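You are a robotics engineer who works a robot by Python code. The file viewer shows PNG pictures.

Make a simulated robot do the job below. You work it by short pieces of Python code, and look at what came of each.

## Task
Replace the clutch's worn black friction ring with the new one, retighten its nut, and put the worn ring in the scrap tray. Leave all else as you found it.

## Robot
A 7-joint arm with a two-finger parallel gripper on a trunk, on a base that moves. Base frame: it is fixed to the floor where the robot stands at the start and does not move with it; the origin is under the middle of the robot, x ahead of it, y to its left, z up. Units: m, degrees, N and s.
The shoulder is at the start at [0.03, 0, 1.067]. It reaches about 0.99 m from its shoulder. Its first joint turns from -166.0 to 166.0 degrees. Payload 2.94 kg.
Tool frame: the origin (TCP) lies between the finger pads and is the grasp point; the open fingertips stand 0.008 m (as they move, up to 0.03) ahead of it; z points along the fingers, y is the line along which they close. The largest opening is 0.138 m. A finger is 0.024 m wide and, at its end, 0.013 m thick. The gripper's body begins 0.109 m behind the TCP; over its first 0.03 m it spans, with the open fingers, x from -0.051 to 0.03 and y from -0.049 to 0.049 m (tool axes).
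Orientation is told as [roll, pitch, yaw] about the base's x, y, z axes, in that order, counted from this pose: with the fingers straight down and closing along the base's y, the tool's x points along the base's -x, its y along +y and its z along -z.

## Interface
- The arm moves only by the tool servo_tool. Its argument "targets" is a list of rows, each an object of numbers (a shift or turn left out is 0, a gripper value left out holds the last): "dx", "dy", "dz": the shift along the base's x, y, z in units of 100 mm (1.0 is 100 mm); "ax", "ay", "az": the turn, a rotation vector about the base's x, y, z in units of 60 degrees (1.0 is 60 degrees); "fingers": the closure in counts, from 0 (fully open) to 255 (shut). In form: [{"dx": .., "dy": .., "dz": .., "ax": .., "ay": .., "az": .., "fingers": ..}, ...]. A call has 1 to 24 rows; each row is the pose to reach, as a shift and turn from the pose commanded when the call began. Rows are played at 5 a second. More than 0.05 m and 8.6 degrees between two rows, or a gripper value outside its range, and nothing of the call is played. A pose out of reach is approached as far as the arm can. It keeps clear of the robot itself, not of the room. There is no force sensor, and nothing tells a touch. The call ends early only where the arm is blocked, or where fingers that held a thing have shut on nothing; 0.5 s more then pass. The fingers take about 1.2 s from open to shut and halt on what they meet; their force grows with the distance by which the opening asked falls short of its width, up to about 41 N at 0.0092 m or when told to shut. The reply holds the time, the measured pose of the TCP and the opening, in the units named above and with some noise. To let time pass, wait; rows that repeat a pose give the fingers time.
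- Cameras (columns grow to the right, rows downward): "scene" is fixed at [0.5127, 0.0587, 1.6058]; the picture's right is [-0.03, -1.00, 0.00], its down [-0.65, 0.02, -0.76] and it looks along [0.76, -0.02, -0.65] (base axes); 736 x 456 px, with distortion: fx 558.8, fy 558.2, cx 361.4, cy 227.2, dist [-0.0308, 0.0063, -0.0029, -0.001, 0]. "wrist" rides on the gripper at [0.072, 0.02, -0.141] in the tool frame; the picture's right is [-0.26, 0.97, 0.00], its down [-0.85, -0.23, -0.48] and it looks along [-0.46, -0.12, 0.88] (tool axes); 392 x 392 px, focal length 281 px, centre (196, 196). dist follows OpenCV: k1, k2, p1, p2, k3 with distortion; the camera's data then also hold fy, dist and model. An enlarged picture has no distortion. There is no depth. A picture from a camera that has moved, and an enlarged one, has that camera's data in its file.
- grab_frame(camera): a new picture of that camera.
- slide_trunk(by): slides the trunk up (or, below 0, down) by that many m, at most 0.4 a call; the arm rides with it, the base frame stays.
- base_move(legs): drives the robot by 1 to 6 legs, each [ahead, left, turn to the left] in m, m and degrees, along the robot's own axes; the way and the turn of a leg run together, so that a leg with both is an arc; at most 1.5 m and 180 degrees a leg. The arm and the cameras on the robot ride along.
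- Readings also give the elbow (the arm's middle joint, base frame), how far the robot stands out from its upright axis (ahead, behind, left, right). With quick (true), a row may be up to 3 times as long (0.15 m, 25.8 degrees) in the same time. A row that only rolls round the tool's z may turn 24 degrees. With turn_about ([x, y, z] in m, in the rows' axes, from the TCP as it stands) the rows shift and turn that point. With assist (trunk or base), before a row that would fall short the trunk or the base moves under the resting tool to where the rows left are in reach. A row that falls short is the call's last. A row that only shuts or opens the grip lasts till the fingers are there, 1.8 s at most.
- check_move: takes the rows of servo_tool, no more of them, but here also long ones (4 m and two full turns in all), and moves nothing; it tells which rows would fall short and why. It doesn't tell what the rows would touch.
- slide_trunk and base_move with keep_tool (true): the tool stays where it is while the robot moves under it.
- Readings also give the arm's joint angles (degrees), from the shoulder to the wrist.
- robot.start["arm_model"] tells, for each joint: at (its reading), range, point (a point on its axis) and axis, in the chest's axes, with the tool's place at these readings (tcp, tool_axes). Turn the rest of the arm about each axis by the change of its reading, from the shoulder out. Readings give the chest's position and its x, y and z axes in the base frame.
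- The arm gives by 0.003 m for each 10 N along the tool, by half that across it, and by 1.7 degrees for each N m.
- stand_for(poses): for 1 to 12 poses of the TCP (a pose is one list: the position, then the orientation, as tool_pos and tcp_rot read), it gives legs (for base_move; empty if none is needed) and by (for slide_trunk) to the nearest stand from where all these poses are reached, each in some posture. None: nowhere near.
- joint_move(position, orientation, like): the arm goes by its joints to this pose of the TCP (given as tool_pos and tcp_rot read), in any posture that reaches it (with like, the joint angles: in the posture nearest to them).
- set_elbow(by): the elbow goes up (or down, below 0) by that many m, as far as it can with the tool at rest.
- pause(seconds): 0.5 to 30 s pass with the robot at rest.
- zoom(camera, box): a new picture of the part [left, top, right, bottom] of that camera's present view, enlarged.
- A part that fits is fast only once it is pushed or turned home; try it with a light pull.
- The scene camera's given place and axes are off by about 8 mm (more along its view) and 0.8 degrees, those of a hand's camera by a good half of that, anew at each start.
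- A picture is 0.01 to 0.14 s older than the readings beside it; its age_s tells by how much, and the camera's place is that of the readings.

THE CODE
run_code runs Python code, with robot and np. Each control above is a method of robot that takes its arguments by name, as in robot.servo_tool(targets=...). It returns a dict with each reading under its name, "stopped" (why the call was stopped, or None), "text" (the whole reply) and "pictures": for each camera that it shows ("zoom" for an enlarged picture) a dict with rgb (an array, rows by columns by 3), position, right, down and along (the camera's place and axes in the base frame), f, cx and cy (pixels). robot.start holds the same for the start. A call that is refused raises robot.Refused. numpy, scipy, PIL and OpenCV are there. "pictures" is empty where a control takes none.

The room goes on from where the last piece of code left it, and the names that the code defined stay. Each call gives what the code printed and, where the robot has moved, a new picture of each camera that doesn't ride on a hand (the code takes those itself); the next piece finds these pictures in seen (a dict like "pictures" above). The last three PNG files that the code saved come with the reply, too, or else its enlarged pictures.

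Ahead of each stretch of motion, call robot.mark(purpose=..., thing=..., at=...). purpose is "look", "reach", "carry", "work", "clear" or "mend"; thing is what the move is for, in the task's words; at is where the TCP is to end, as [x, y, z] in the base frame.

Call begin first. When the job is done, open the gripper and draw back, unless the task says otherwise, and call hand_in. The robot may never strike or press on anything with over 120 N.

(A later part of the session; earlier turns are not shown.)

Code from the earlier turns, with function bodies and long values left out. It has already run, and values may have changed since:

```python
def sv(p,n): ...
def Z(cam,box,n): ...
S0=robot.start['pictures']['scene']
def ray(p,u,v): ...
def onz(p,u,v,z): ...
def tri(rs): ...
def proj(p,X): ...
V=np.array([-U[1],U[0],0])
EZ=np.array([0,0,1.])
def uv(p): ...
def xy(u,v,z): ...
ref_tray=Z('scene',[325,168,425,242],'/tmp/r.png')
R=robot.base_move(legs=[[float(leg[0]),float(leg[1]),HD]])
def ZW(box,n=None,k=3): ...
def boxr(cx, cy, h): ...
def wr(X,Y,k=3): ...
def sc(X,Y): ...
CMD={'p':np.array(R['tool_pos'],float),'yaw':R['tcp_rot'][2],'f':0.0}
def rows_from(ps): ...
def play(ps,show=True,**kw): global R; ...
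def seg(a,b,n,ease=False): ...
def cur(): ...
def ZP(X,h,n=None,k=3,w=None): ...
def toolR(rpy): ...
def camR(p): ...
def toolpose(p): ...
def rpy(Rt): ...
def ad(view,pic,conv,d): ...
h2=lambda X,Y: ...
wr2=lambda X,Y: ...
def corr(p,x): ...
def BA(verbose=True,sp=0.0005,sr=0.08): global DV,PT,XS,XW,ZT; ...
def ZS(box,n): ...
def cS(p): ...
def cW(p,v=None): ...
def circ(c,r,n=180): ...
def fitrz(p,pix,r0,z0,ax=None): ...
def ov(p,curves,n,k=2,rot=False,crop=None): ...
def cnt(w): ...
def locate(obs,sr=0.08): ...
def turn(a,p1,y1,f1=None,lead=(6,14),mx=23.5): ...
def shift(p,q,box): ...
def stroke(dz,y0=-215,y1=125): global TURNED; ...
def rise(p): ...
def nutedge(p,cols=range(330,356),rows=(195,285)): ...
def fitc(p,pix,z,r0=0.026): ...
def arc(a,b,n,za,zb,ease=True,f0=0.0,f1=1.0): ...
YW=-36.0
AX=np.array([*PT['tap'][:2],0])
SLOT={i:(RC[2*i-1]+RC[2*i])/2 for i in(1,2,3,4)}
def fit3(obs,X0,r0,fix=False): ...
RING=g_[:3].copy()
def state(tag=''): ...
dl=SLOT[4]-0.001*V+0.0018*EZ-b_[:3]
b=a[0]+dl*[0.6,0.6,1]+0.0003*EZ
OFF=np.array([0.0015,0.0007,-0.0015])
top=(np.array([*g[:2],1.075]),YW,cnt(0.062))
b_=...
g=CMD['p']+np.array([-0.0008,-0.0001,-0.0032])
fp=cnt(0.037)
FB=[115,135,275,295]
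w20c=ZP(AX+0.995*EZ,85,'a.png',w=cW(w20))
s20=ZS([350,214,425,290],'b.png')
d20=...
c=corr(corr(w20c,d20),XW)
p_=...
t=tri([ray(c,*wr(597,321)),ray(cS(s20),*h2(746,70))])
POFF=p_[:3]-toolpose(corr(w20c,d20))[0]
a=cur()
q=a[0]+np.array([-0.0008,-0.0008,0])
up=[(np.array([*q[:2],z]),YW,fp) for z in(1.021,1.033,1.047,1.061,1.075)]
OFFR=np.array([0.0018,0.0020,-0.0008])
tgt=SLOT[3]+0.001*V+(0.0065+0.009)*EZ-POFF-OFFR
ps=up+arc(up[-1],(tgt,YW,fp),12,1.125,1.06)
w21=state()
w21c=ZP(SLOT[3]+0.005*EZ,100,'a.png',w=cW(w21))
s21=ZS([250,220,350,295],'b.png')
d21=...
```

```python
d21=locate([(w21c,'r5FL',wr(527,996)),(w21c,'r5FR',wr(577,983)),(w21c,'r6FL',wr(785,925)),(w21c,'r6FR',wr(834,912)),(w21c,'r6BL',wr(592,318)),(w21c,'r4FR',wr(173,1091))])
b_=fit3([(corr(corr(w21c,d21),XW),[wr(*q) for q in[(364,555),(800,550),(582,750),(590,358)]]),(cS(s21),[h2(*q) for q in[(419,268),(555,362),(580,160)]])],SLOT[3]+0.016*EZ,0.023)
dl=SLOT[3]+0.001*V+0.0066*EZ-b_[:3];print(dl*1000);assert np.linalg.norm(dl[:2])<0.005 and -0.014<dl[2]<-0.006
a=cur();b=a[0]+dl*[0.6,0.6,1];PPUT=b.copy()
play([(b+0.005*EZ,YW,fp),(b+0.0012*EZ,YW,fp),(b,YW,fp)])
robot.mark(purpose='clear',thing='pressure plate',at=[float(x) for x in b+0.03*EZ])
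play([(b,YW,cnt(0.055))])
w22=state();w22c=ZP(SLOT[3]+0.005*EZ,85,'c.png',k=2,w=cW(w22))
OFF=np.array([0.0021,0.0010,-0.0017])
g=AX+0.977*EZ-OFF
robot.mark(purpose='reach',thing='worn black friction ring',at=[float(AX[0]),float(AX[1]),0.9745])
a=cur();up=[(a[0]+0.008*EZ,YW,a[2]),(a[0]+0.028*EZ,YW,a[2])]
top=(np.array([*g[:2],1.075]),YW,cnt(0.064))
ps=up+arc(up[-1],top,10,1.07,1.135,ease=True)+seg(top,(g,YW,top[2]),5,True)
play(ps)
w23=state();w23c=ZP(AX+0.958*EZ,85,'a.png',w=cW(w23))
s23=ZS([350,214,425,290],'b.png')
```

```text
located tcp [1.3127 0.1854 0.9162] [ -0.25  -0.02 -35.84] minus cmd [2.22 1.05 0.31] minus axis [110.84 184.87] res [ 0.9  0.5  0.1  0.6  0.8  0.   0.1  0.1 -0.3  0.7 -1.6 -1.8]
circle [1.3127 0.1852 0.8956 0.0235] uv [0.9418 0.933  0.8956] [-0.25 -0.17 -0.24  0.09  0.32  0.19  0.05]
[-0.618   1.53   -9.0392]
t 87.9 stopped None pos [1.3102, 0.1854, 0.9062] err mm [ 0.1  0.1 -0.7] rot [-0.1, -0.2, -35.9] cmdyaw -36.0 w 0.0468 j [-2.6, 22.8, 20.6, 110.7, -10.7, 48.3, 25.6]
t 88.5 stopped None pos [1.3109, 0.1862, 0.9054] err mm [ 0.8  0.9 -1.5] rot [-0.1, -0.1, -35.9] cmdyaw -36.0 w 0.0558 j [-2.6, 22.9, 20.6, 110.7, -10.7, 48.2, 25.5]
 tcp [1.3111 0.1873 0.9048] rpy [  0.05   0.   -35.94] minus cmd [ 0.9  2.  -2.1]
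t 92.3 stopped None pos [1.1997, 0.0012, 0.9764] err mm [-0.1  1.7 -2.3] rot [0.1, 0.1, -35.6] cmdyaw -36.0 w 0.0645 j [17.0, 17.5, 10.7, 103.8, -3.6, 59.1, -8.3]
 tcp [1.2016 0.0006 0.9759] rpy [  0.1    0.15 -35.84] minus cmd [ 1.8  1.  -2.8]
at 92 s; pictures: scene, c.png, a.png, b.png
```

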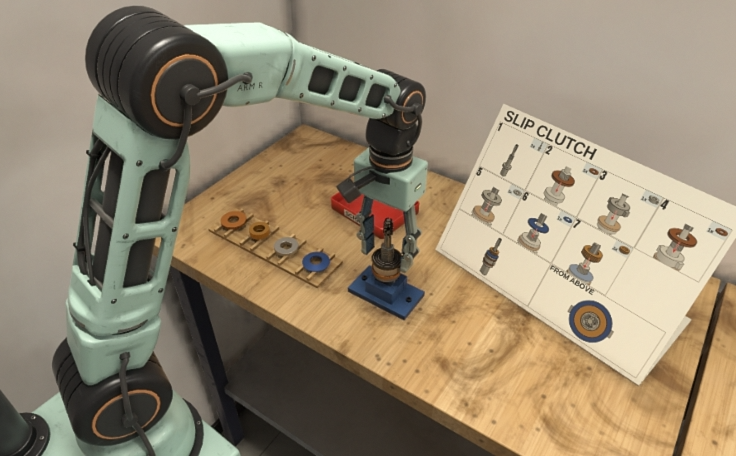

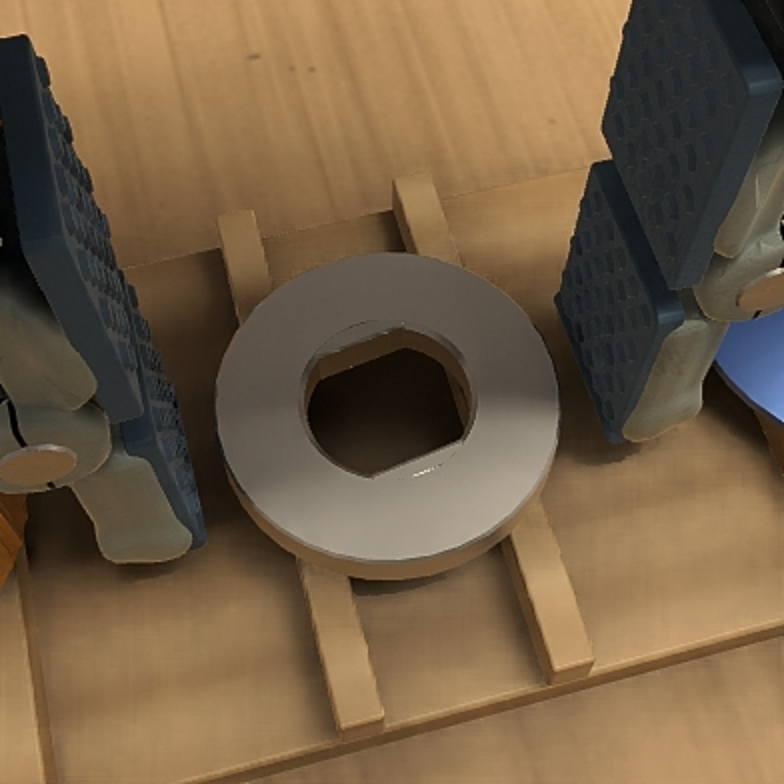

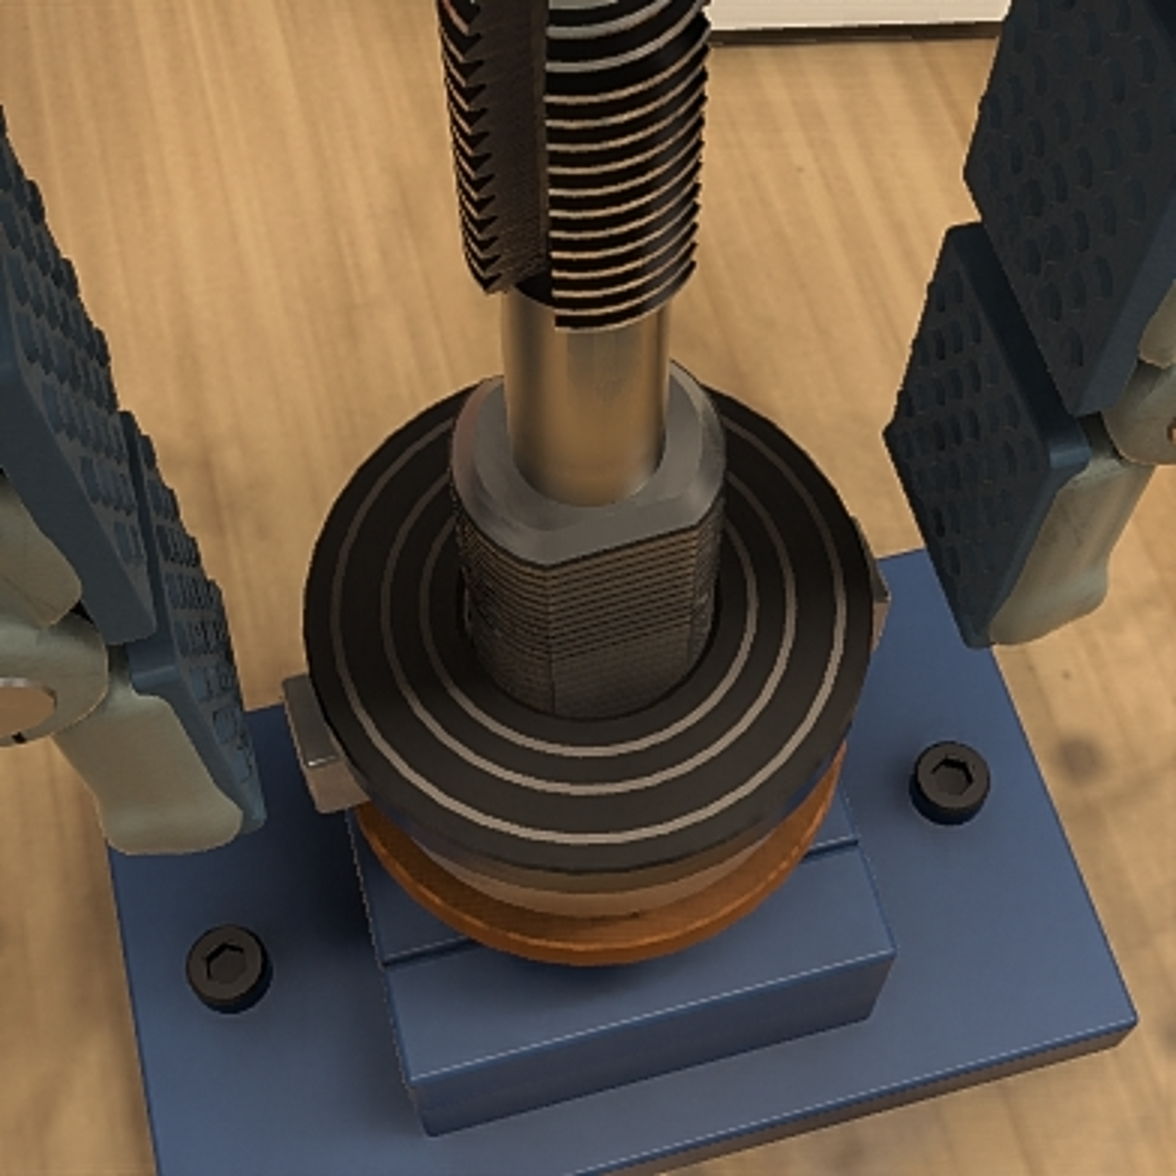

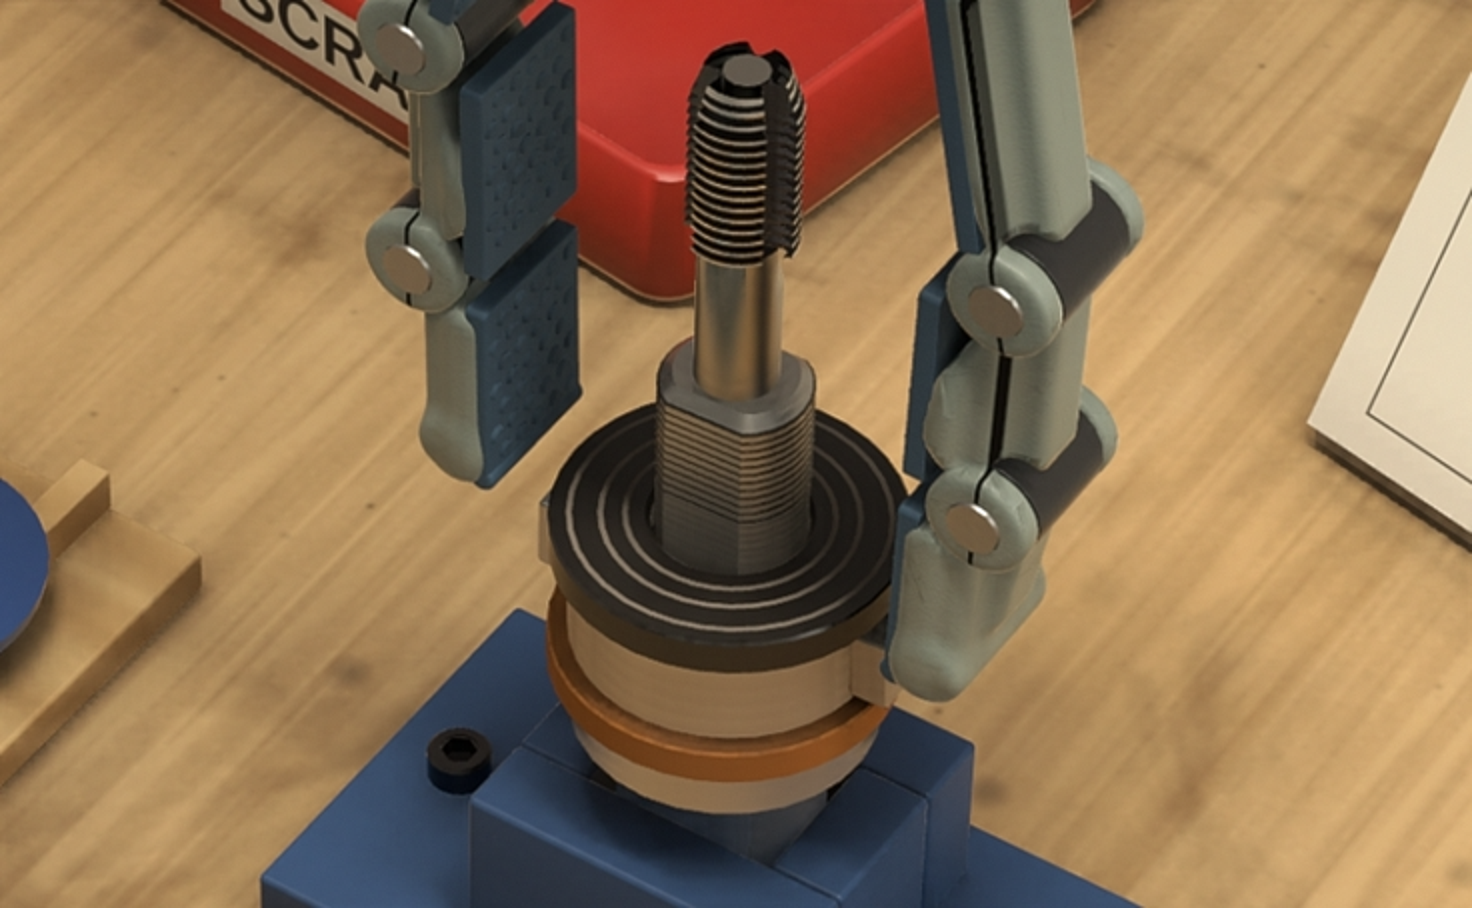

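```python
d23=locate([(w23c,'boltL',wr(227,966)),(w23c,'boltR',wr(953,779)),(w23c,'bFR',wr(1138,1020)),(w23c,'kFR',wr(895,953))])
c=corr(corr(w23c,d23),XW)
for a_,b_ in [((266,822),(490,487)),((218,585),(583,392)),((969,646),(882,674))]:
    t=tri([ray(c,*wr(*a_)),ray(cS(s23),*h2(*b_))]);print(uv(t[0]-AX),t[1][0])
ZB=np.mean([PT[n][2] for n in PT if n[0]=='s']);print('bench',ZB)
ct=cS(ref_tray)
for q in[(101,252),(634,280),(403,438)]: print('tray bottom',uv(onz(ct,*q,ZB)))
for zz in (0.024,0.028):
    P=[onz(ct,*q,ZB+zz) for q in[(97,182),(327,40),(641,210),(409,378)]];print([uv(p) for p in P],uv(np.mean(P,0)))
S1=cS(S0)
print('sheet',uv(onz(S1,436,251,ZB)),uv(onz(S1,640,384,ZB)))
for zz in(1.05,1.1,1.15): print(uv(onz(S1,503,104,zz)))
```

```text
located tcp [1.2019 0.0008 0.9764] [  0.19   0.12 -35.89] minus cmd [ 2.12  1.31 -2.29] minus axis [0.02 0.31] res [ 0.4  0.7  1.2  0.9  1.2 -1.8 -2.8  0.3]
[-0.0131  0.0326  0.9541] 0.00014044414575750333
[0.011  0.033  0.9541] 4.265935947223336e-05
[-0.0115 -0.0326  0.9529] 2.6612157723836147e-05
bench 0.8646103946035594
tray bottom [1.0987 0.9464 0.8646]
tray bottom [1.1918 0.7872 0.8646]
tray bottom [1.0792 0.8073 0.8646]
[array([1.1053, 0.9521, 0.8886]), array([1.2195, 0.9348, 0.8886]), array([1.1996, 0.7908, 0.8886]), array([1.0819, 0.8073, 0.8886])] [1.1516 0.8713 0.8886]
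[array([1.1014, 0.9488, 0.8926]), array([1.2149, 0.9317, 0.8926]), array([1.1951, 0.7884, 0.8926]), array([1.0781, 0.8049, 0.8926])] [1.1473 0.8685 0.8926]
sheet [1.1131 0.7    0.8646] [1.0316 0.2885 0.8646]
[1.3992 0.721  1.05  ]
[1.3095 0.6891 1.1   ]
[1.2198 0.6572 1.15  ]
at 92 s; pictures: none, as the robot has not moved
```

```python
g=CMD['p']+np.array([0.0002,-0.0003,-0.0023]);BK_G=g.copy();fr=cnt(0.044)
play([(g,YW,cnt(0.060)),(g,YW,fr)])
w24=state();w24c=ZP(AX+0.958*EZ,85,'c.png',k=2,w=cW(w24));s24=ZS([350,214,425,290],None);w24f=ZW(FB)
assert 0.048<R['grip_width']<0.054
TRAY=xy(1.147,0.870,ZB+0.003)
robot.mark(purpose='carry',thing='worn black friction ring',at=[float(x) for x in TRAY+0.026*EZ])
play([(g+z*EZ,YW,fr) for z in(0.002,0.007,0.015,0.025,0.038)])
w25=state();w25c=ZP(AX+0.995*EZ,85,'a.png',w=cW(w25));s25=ZS([350,214,425,290],'b.png');w25f=ZW(FB)
```

```text
t 93.5 stopped None pos [1.2007, 0.0008, 0.975] err mm [ 0.7  1.6 -1.4] rot [0.1, 0.1, -35.6] cmdyaw -36.0 w 0.0515 j [16.9, 17.7, 10.7, 103.9, -3.6, 58.8, -8.1]
 tcp [1.2022 0.0016 0.9745] rpy [  0.13   0.1  -35.93] minus cmd [ 2.2  2.4 -1.9]
t 94.9 stopped None pos [1.2004, -0.0006, 1.0144] err mm [0.4 0.2 0. ] rot [0.1, 0.1, -35.6] cmdyaw -36.0 w 0.0515 j [17.0, 15.3, 10.7, 100.3, -3.0, 64.8, -8.7]
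 tcp [1.2008 0.0015 1.0133] rpy [  0.08   0.21 -35.82] minus cmd [ 0.8  2.3 -1.1]
at 95 s; pictures: scene, c.png, a.png, b.png
```

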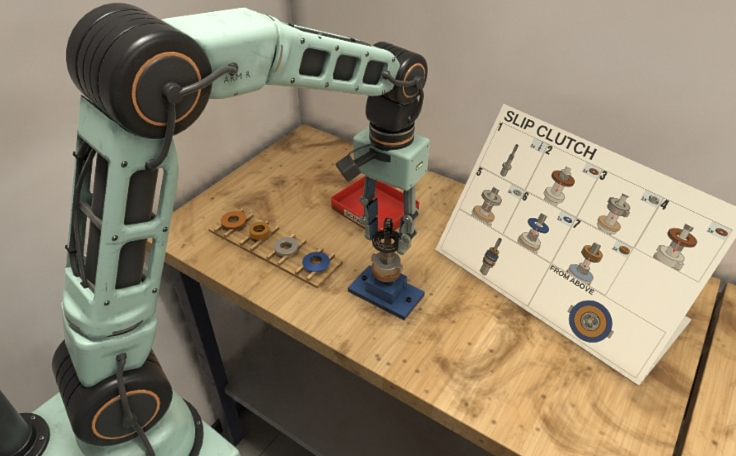

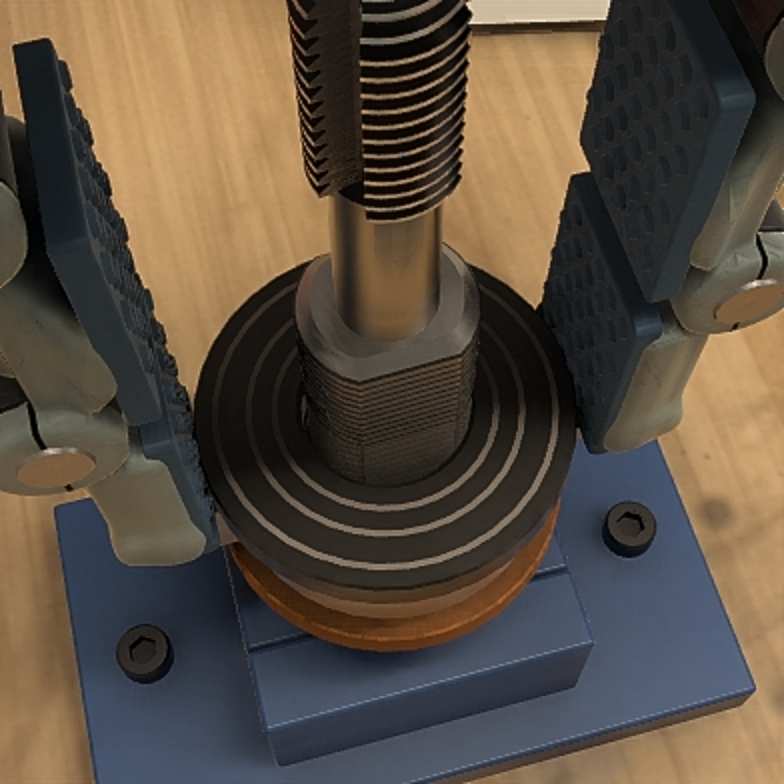

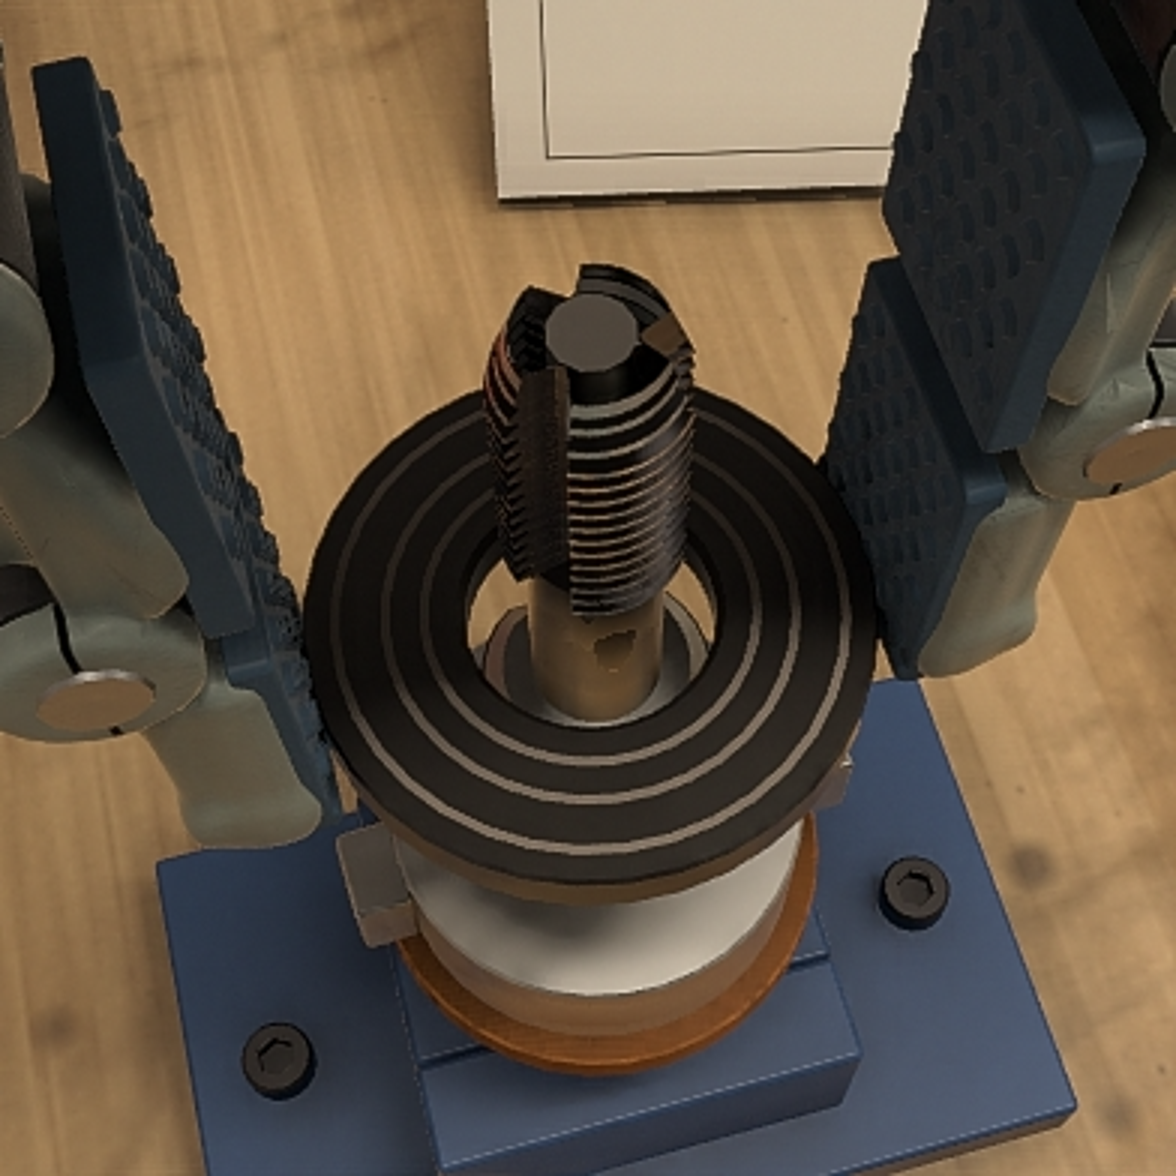

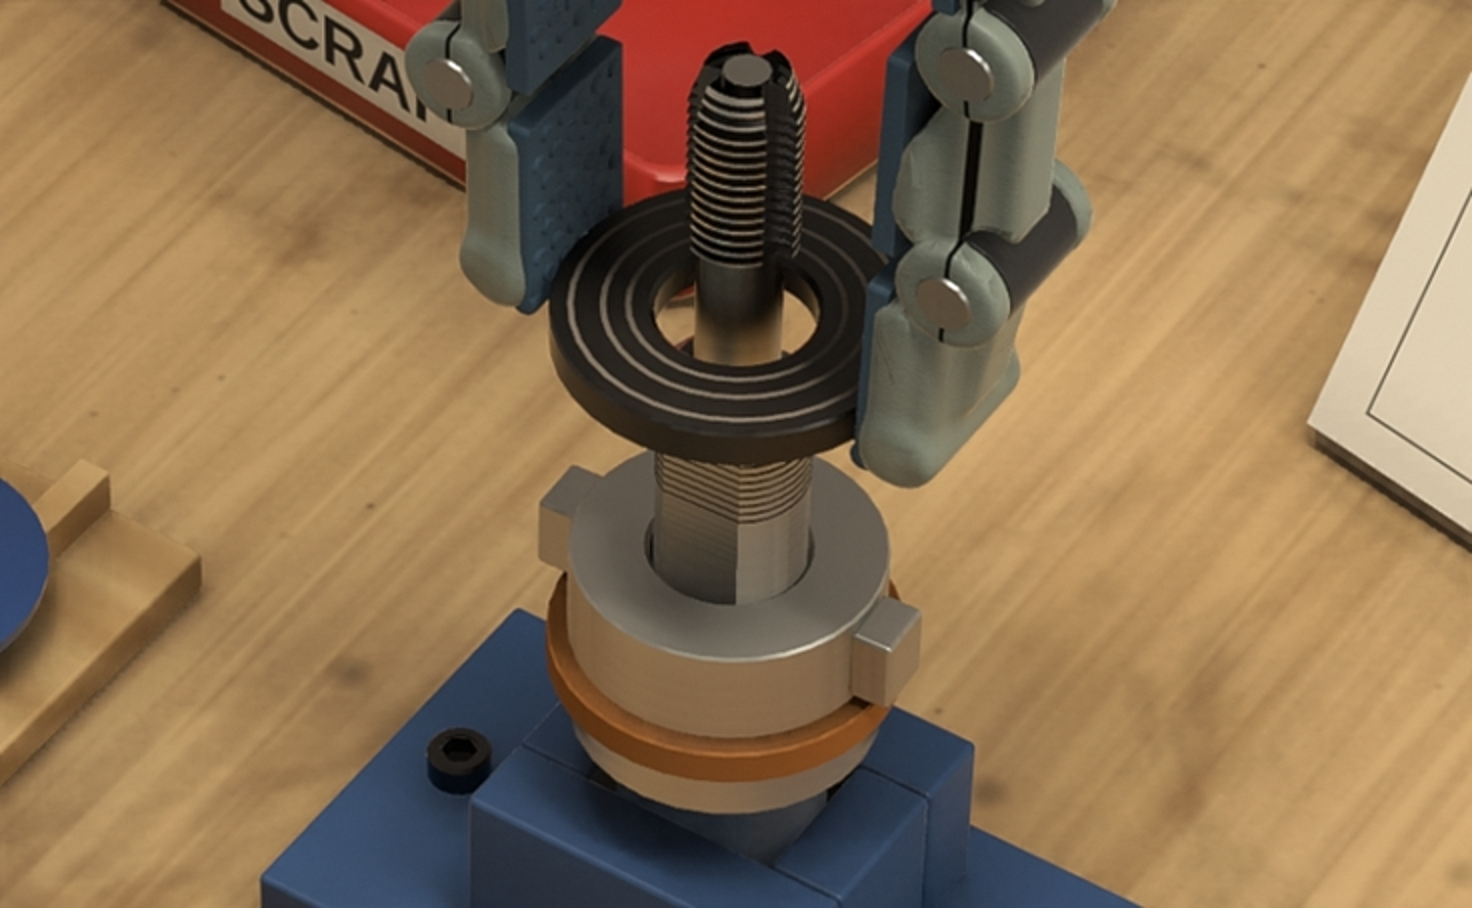

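```python
a=cur();up=[(np.array([*a[0][:2],z]),YW,fr) for z in(1.024,1.040,1.058,1.075)]
tgt=TRAY+(0.0255+0.008)*EZ-np.array([0.002,0.0015,-0.0012])
ps=up+arc(up[-1],(tgt,YW,fr),12,1.125,1.06)
ck=robot.check_move(targets=rows_from(ps))['text'];print(ck);assert 'every row' in ck
play(ps)
w26=state();w26c=ZP(TRAY+0.005*EZ,170,'a.png',w=cW(w26))
s26=ZS([325,168,425,242],'b.png')
```

```text
every row is in reach
t 98.6 stopped None pos [1.4385, 0.0122, 0.8997] err mm [ 0.9  1.6 -2.6] rot [0.1, 0.0, -35.9] cmdyaw -36.0 w 0.0515 j [-2.0, 50.8, 13.2, 61.4, -10.8, 68.9, 11.0]
 tcp [1.4397 0.0134 0.9023] rpy [  0.06   0.14 -35.86] minus cmd [ 2.1  2.9 -0. ]
at 99 s; pictures: scene, a.png, b.png
```

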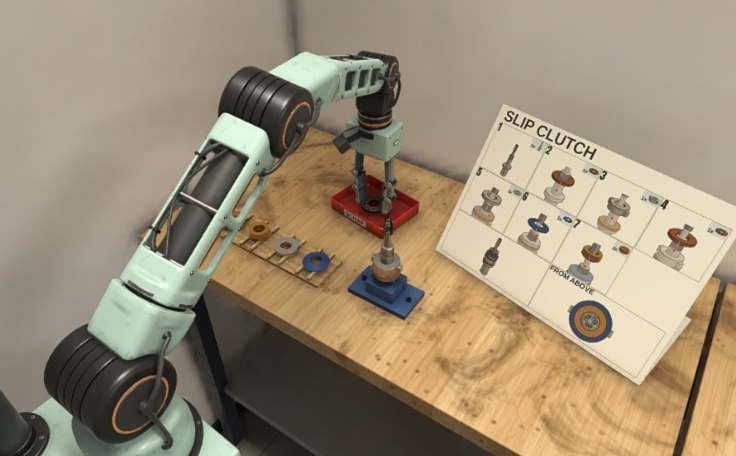

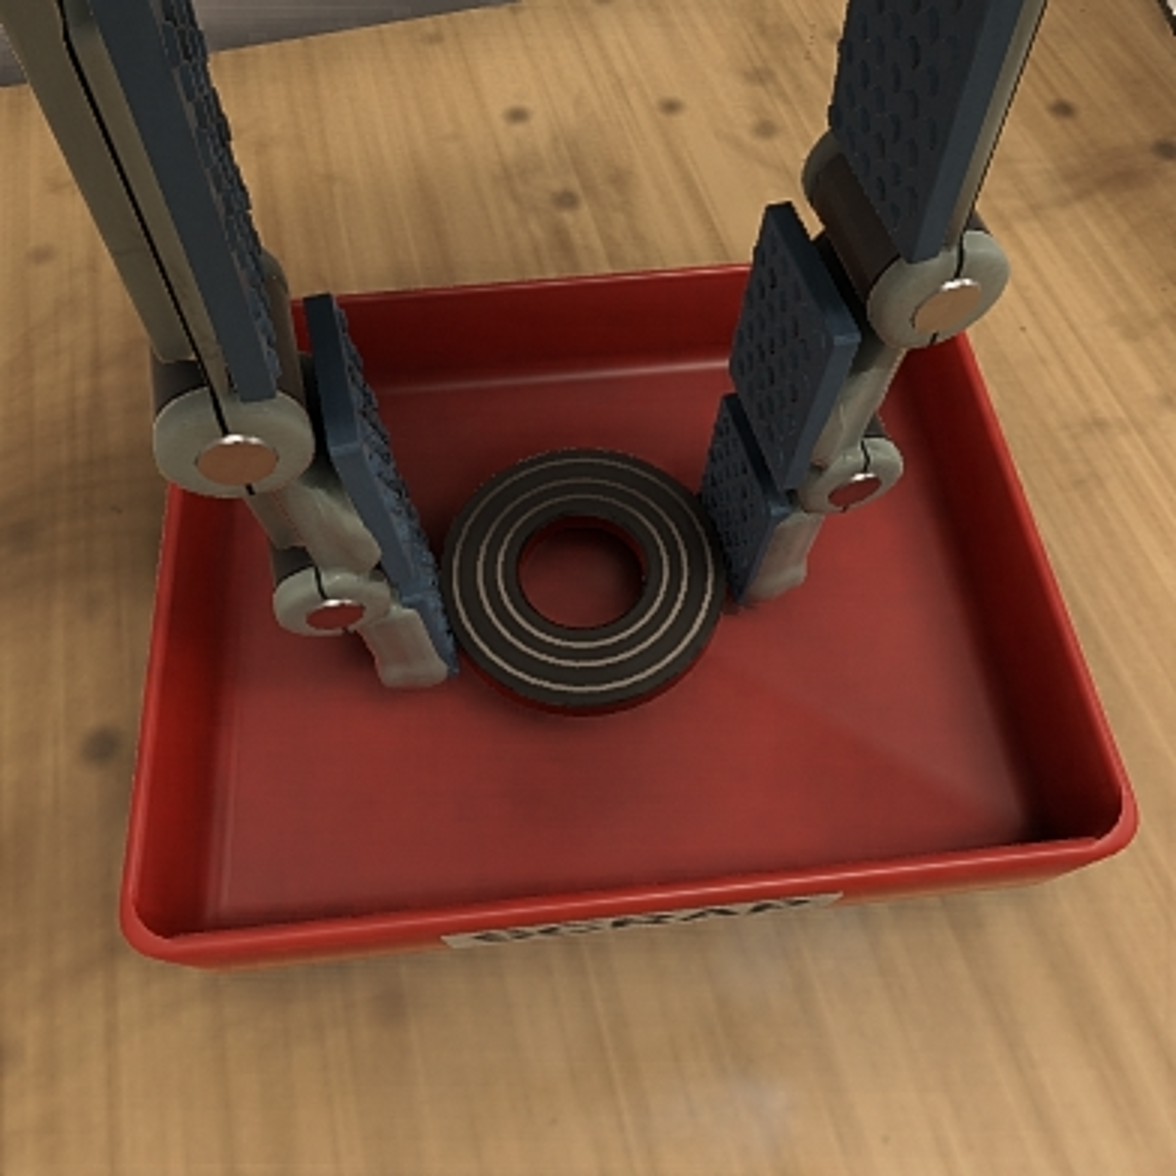

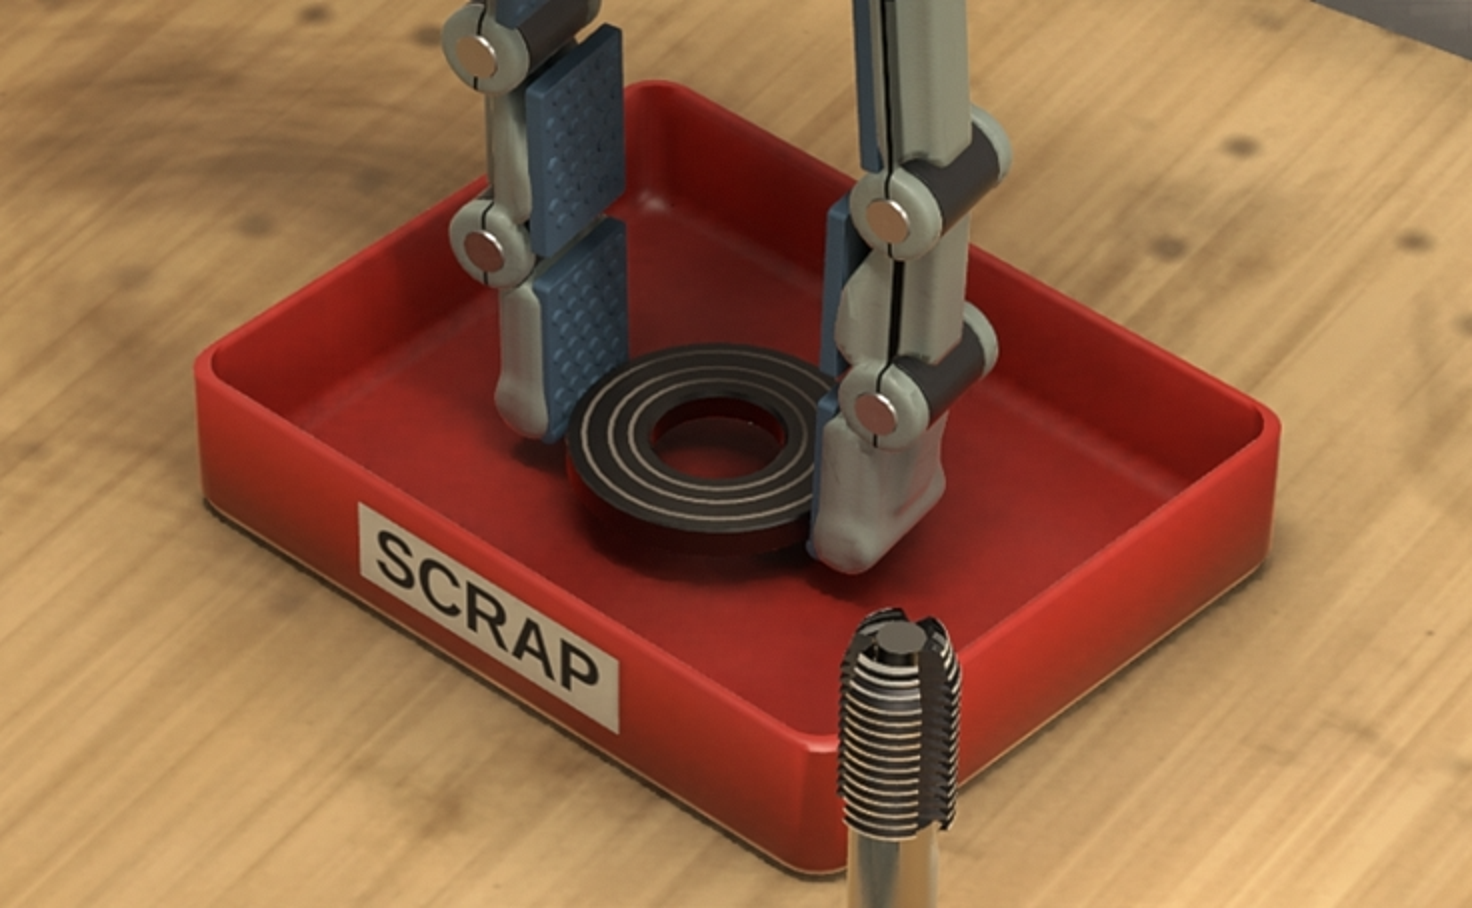

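```python
a=cur();b=a[0]-0.007*EZ
play([(b+0.0025*EZ,YW,fr),(b,YW,fr)])
robot.mark(purpose='clear',thing='worn black friction ring',at=[float(x) for x in b+0.045*EZ])
play([(b,YW,cnt(0.062))])
OFFR=np.array([0.0010,0.0025,-0.0015])
g=np.array([*RING[:2],0.9065])-OFFR
robot.mark(purpose='reach',thing='new friction ring',at=[float(RING[0]),float(RING[1]),0.9045])
a=cur();up=[(a[0]+0.008*EZ,YW,a[2]),(a[0]+0.028*EZ,YW,a[2])]
top=(np.array([*g[:2],0.935]),YW,a[2])
ps=up+arc(up[-1],top,11,1.01,1.01,ease=True)+seg(top,(g,YW,top[2]),3,True)
print([np.round(uv(p[0]),3) for p in ps[1:9]])
play(ps)
w27=state();w27c=ZP(RING,100,'a.png',w=cW(w27))
s27=ZS([200,190,300,260],'b.png');st=ZS([325,168,425,242],None);sv(st,'c.png')
```

```text
t 99.2 stopped None pos [1.4387, 0.0115, 0.8953] err mm [ 1.1  0.9 -0. ] rot [0.1, 0.1, -35.9] cmdyaw -36.0 w 0.0515 j [-2.0, 51.3, 13.1, 61.7, -10.8, 68.2, 11.0]
t 99.7 stopped None pos [1.4372, 0.012, 0.895] err mm [-0.4  1.4 -0.3] rot [0.1, 0.0, -35.9] cmdyaw -36.0 w 0.0621 j [-2.0, 51.3, 13.1, 61.8, -10.8, 68.0, 11.0]
[array([1.146, 0.868, 0.923]), array([1.144, 0.87 , 0.939]), array([1.135, 0.879, 0.955]), array([1.117, 0.896, 0.97 ]), array([1.092, 0.921, 0.982]), array([1.061, 0.951, 0.988]), array([1.028, 0.983, 0.99 ]), array([0.997, 1.013, 0.986])]
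t 103.3 stopped None pos [1.3912, 0.2958, 0.9067] err mm [-0.6 -0.8 -1.3] rot [0.1, 0.1, -35.9] cmdyaw -36.0 w 0.0621 j [-20.9, 30.3, 18.2, 98.2, -11.2, 53.3, 40.2]
 tcp [1.3936 0.2963 0.9076] rpy [  0.1    0.1  -35.79] minus cmd [ 1.8 -0.2 -0.4]
at 103 s; pictures: scene, a.png, b.png, c.png
```

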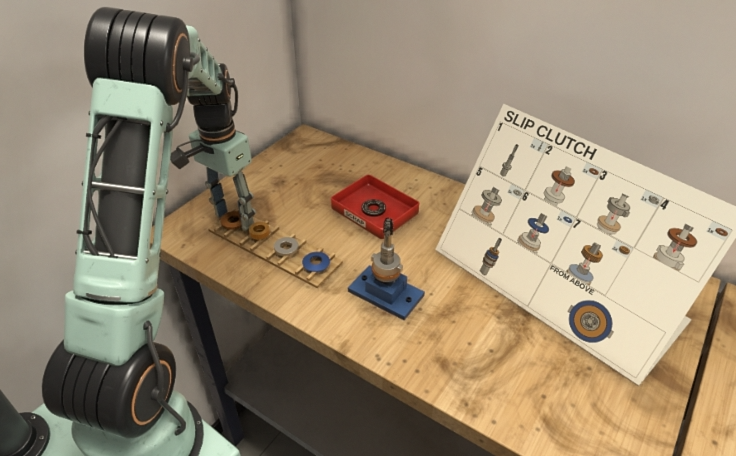

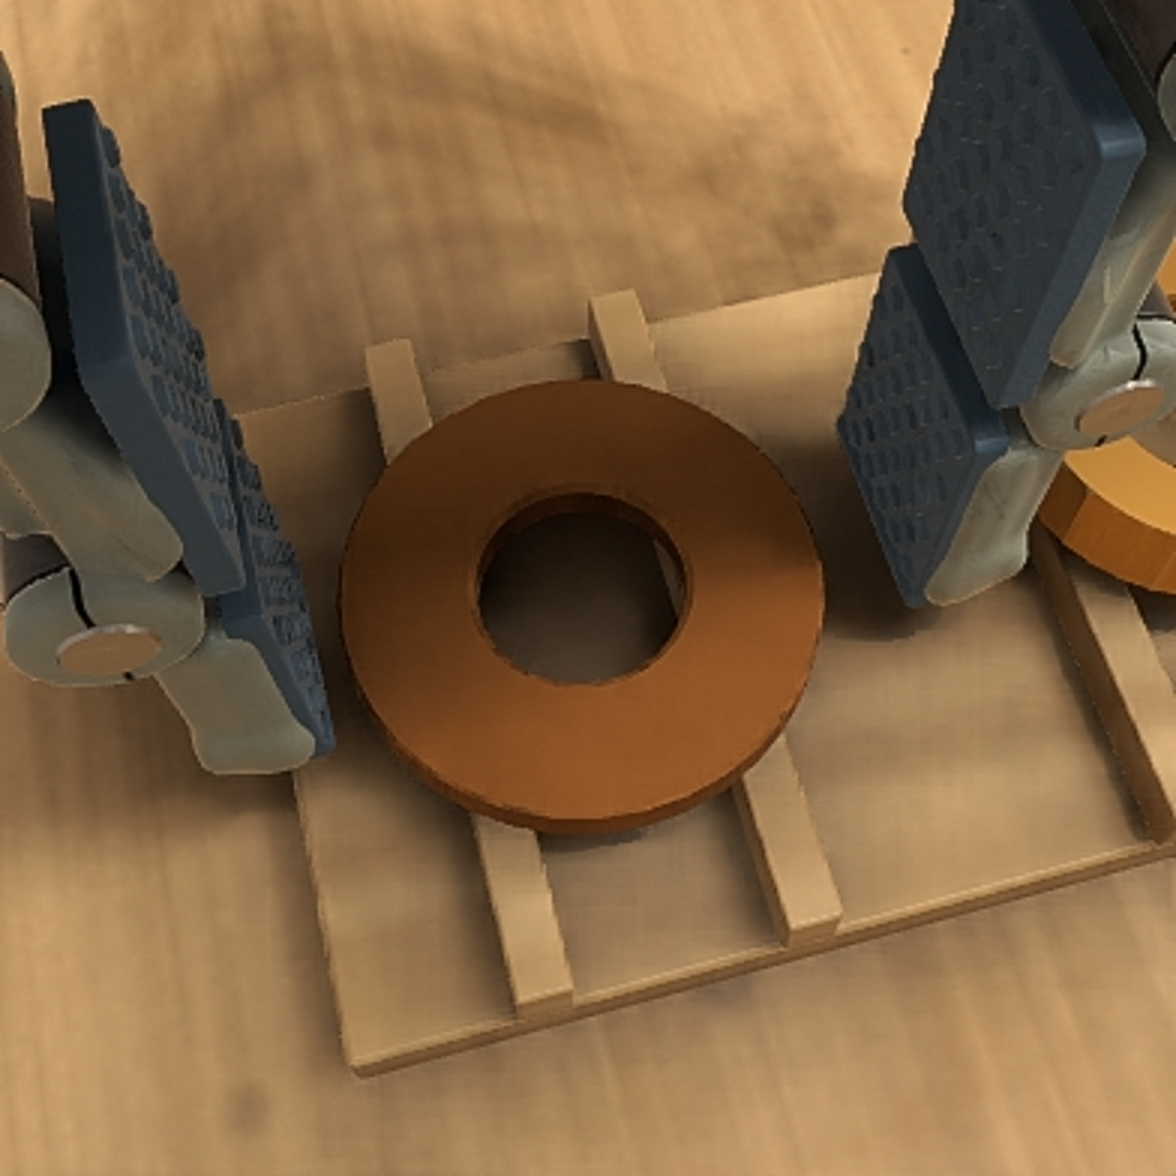

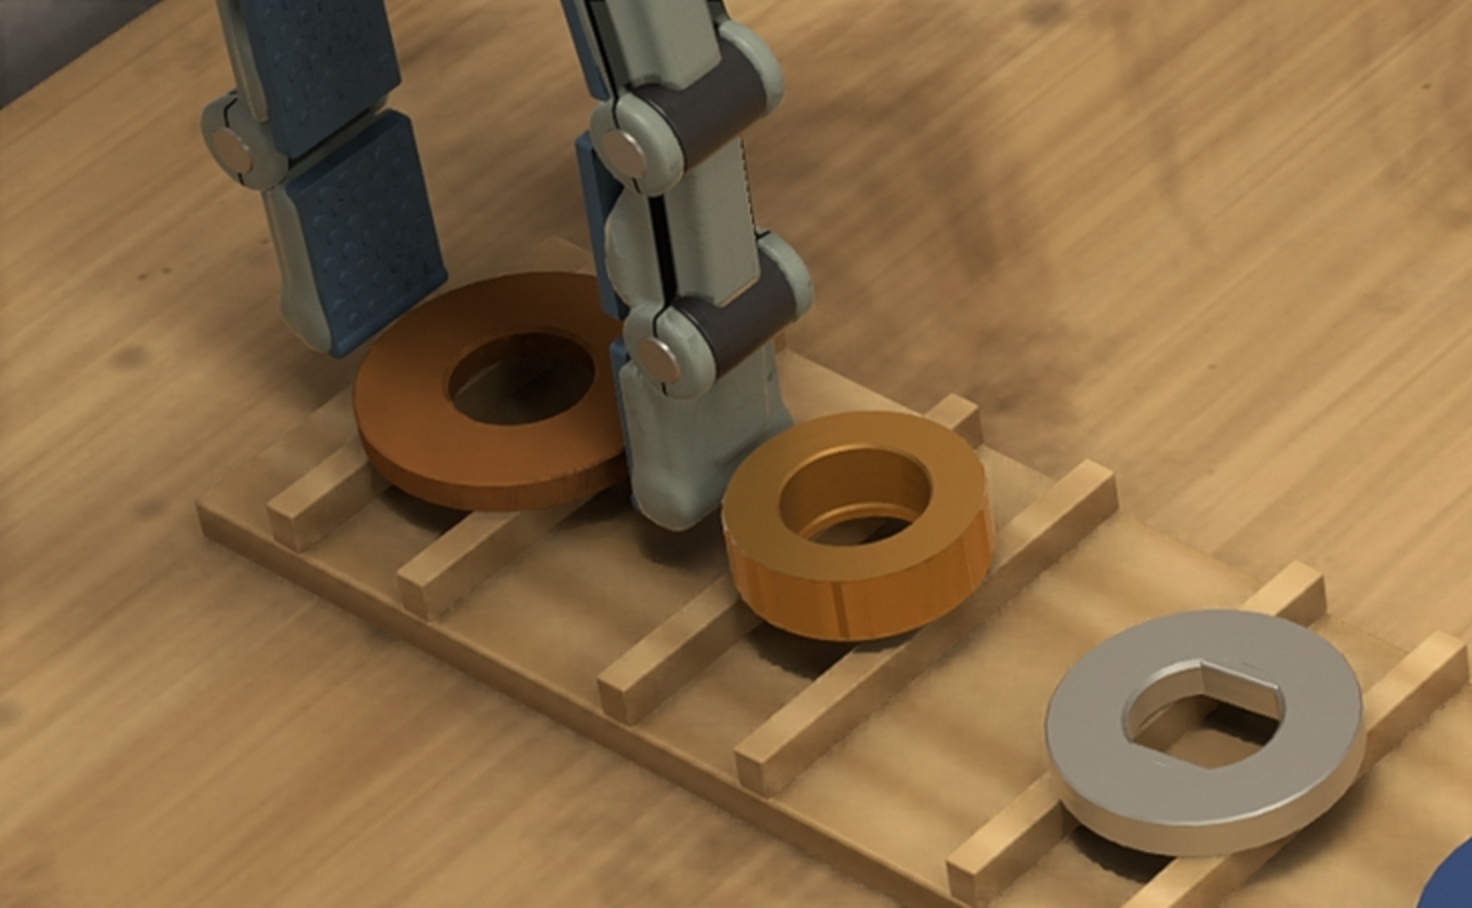

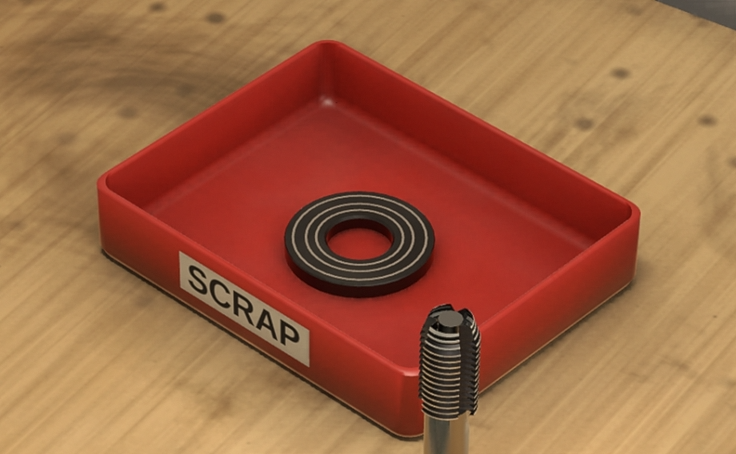

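```python
d27=locate([(w27c,'r1FL',wr(516,1005)),(w27c,'r1FR',wr(572,990)),(w27c,'r2FL',wr(790,930)),(w27c,'r2FR',wr(842,916)),(w27c,'r1BL',wr(365,348)),(w27c,'r1BR',wr(409,338))])
g_=fit3([(corr(corr(w27c,d27),XW),[wr(*q) for q in[(340,600),(825,600),(582,821),(582,379)]]),(cS(s27),[h2(*q) for q in[(353,401),(548,271),(495,486)]])],RING,0.026)
tp=toolpose(corr(w27c,d27))[0];dl=g_[:3]+0.0186*EZ-tp;print(dl*1000);assert np.linalg.norm(dl)<0.006
g=CMD['p']+dl
play([(g,YW,cnt(0.062)),(g,YW,cnt(0.058)),(g,YW,fr)])
assert 0.048<R['grip_width']<0.054
robot.mark(purpose='carry',thing='new friction ring',at=[float(AX[0]),float(AX[1]),0.9745])
OFF=np.array([0.0021,0.0012,-0.0012])
TAP=np.array([1.2014,0.0010,0])
a=cur();up=[(a[0]+0.006*EZ,YW,fr),(a[0]+0.024*EZ,YW,fr)]
top=(TAP+1.071*EZ-OFF,YW,fr)
ps=up+arc(up[-1],top,14,1.07,1.145)
print([np.round(uv(p[0]),3) for p in ps[9:]])
play(ps)
w28=state();w28c=ZP(AX+1.04*EZ,75,'a.png',w=cW(w28));w28f=ZW(FB)
s28=ZS([350,190,425,266],'b.png')
```

```text
located tcp [1.3929 0.2966 0.9079] [  0.1    0.14 -35.8 ] minus cmd [ 1.11  0.01 -0.11] minus axis [190.96 296.06] res [ 2.3  1.4 -0.3  0.1 -0.1 -0.3 -2.1 -0.2  2.2  0.  -2.  -1.1]
circle [1.3929 0.2992 0.8866 0.026 ] uv [0.938  1.0723 0.8866] [-0.11 -0.12  0.19  0.04 -0.1   0.08  0.02]
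[ 0.0044  2.5721 -2.732 ]
t 104.7 stopped None pos [1.3915, 0.2998, 0.904] err mm [-0.3  0.7 -1.3] rot [0.0, 0.0, -35.8] cmdyaw -36.0 w 0.052 j [-21.3, 30.4, 18.2, 98.4, -11.3, 53.0, 40.6]
[array([0.951, 0.876, 1.086]), array([0.954, 0.833, 1.095]), array([0.956, 0.795, 1.1  ]), array([0.958, 0.764, 1.1  ]), array([0.96 , 0.74 , 1.096]), array([0.961, 0.723, 1.087]), array([0.962, 0.717, 1.072])]
t 108.4 stopped None pos [1.2002, 0.0002, 1.0685] err mm [ 0.9  0.4 -3.7] rot [0.1, 0.1, -35.9] cmdyaw -36.0 w 0.052 j [12.1, 12.7, 4.7, 94.1, -1.0, 73.4, -10.4]
 tcp [1.2011 0.     1.0709] rpy [  0.02   0.19 -35.91] minus cmd [ 1.8  0.2 -1.3]
at 108 s; pictures: scene, a.png, b.png
```

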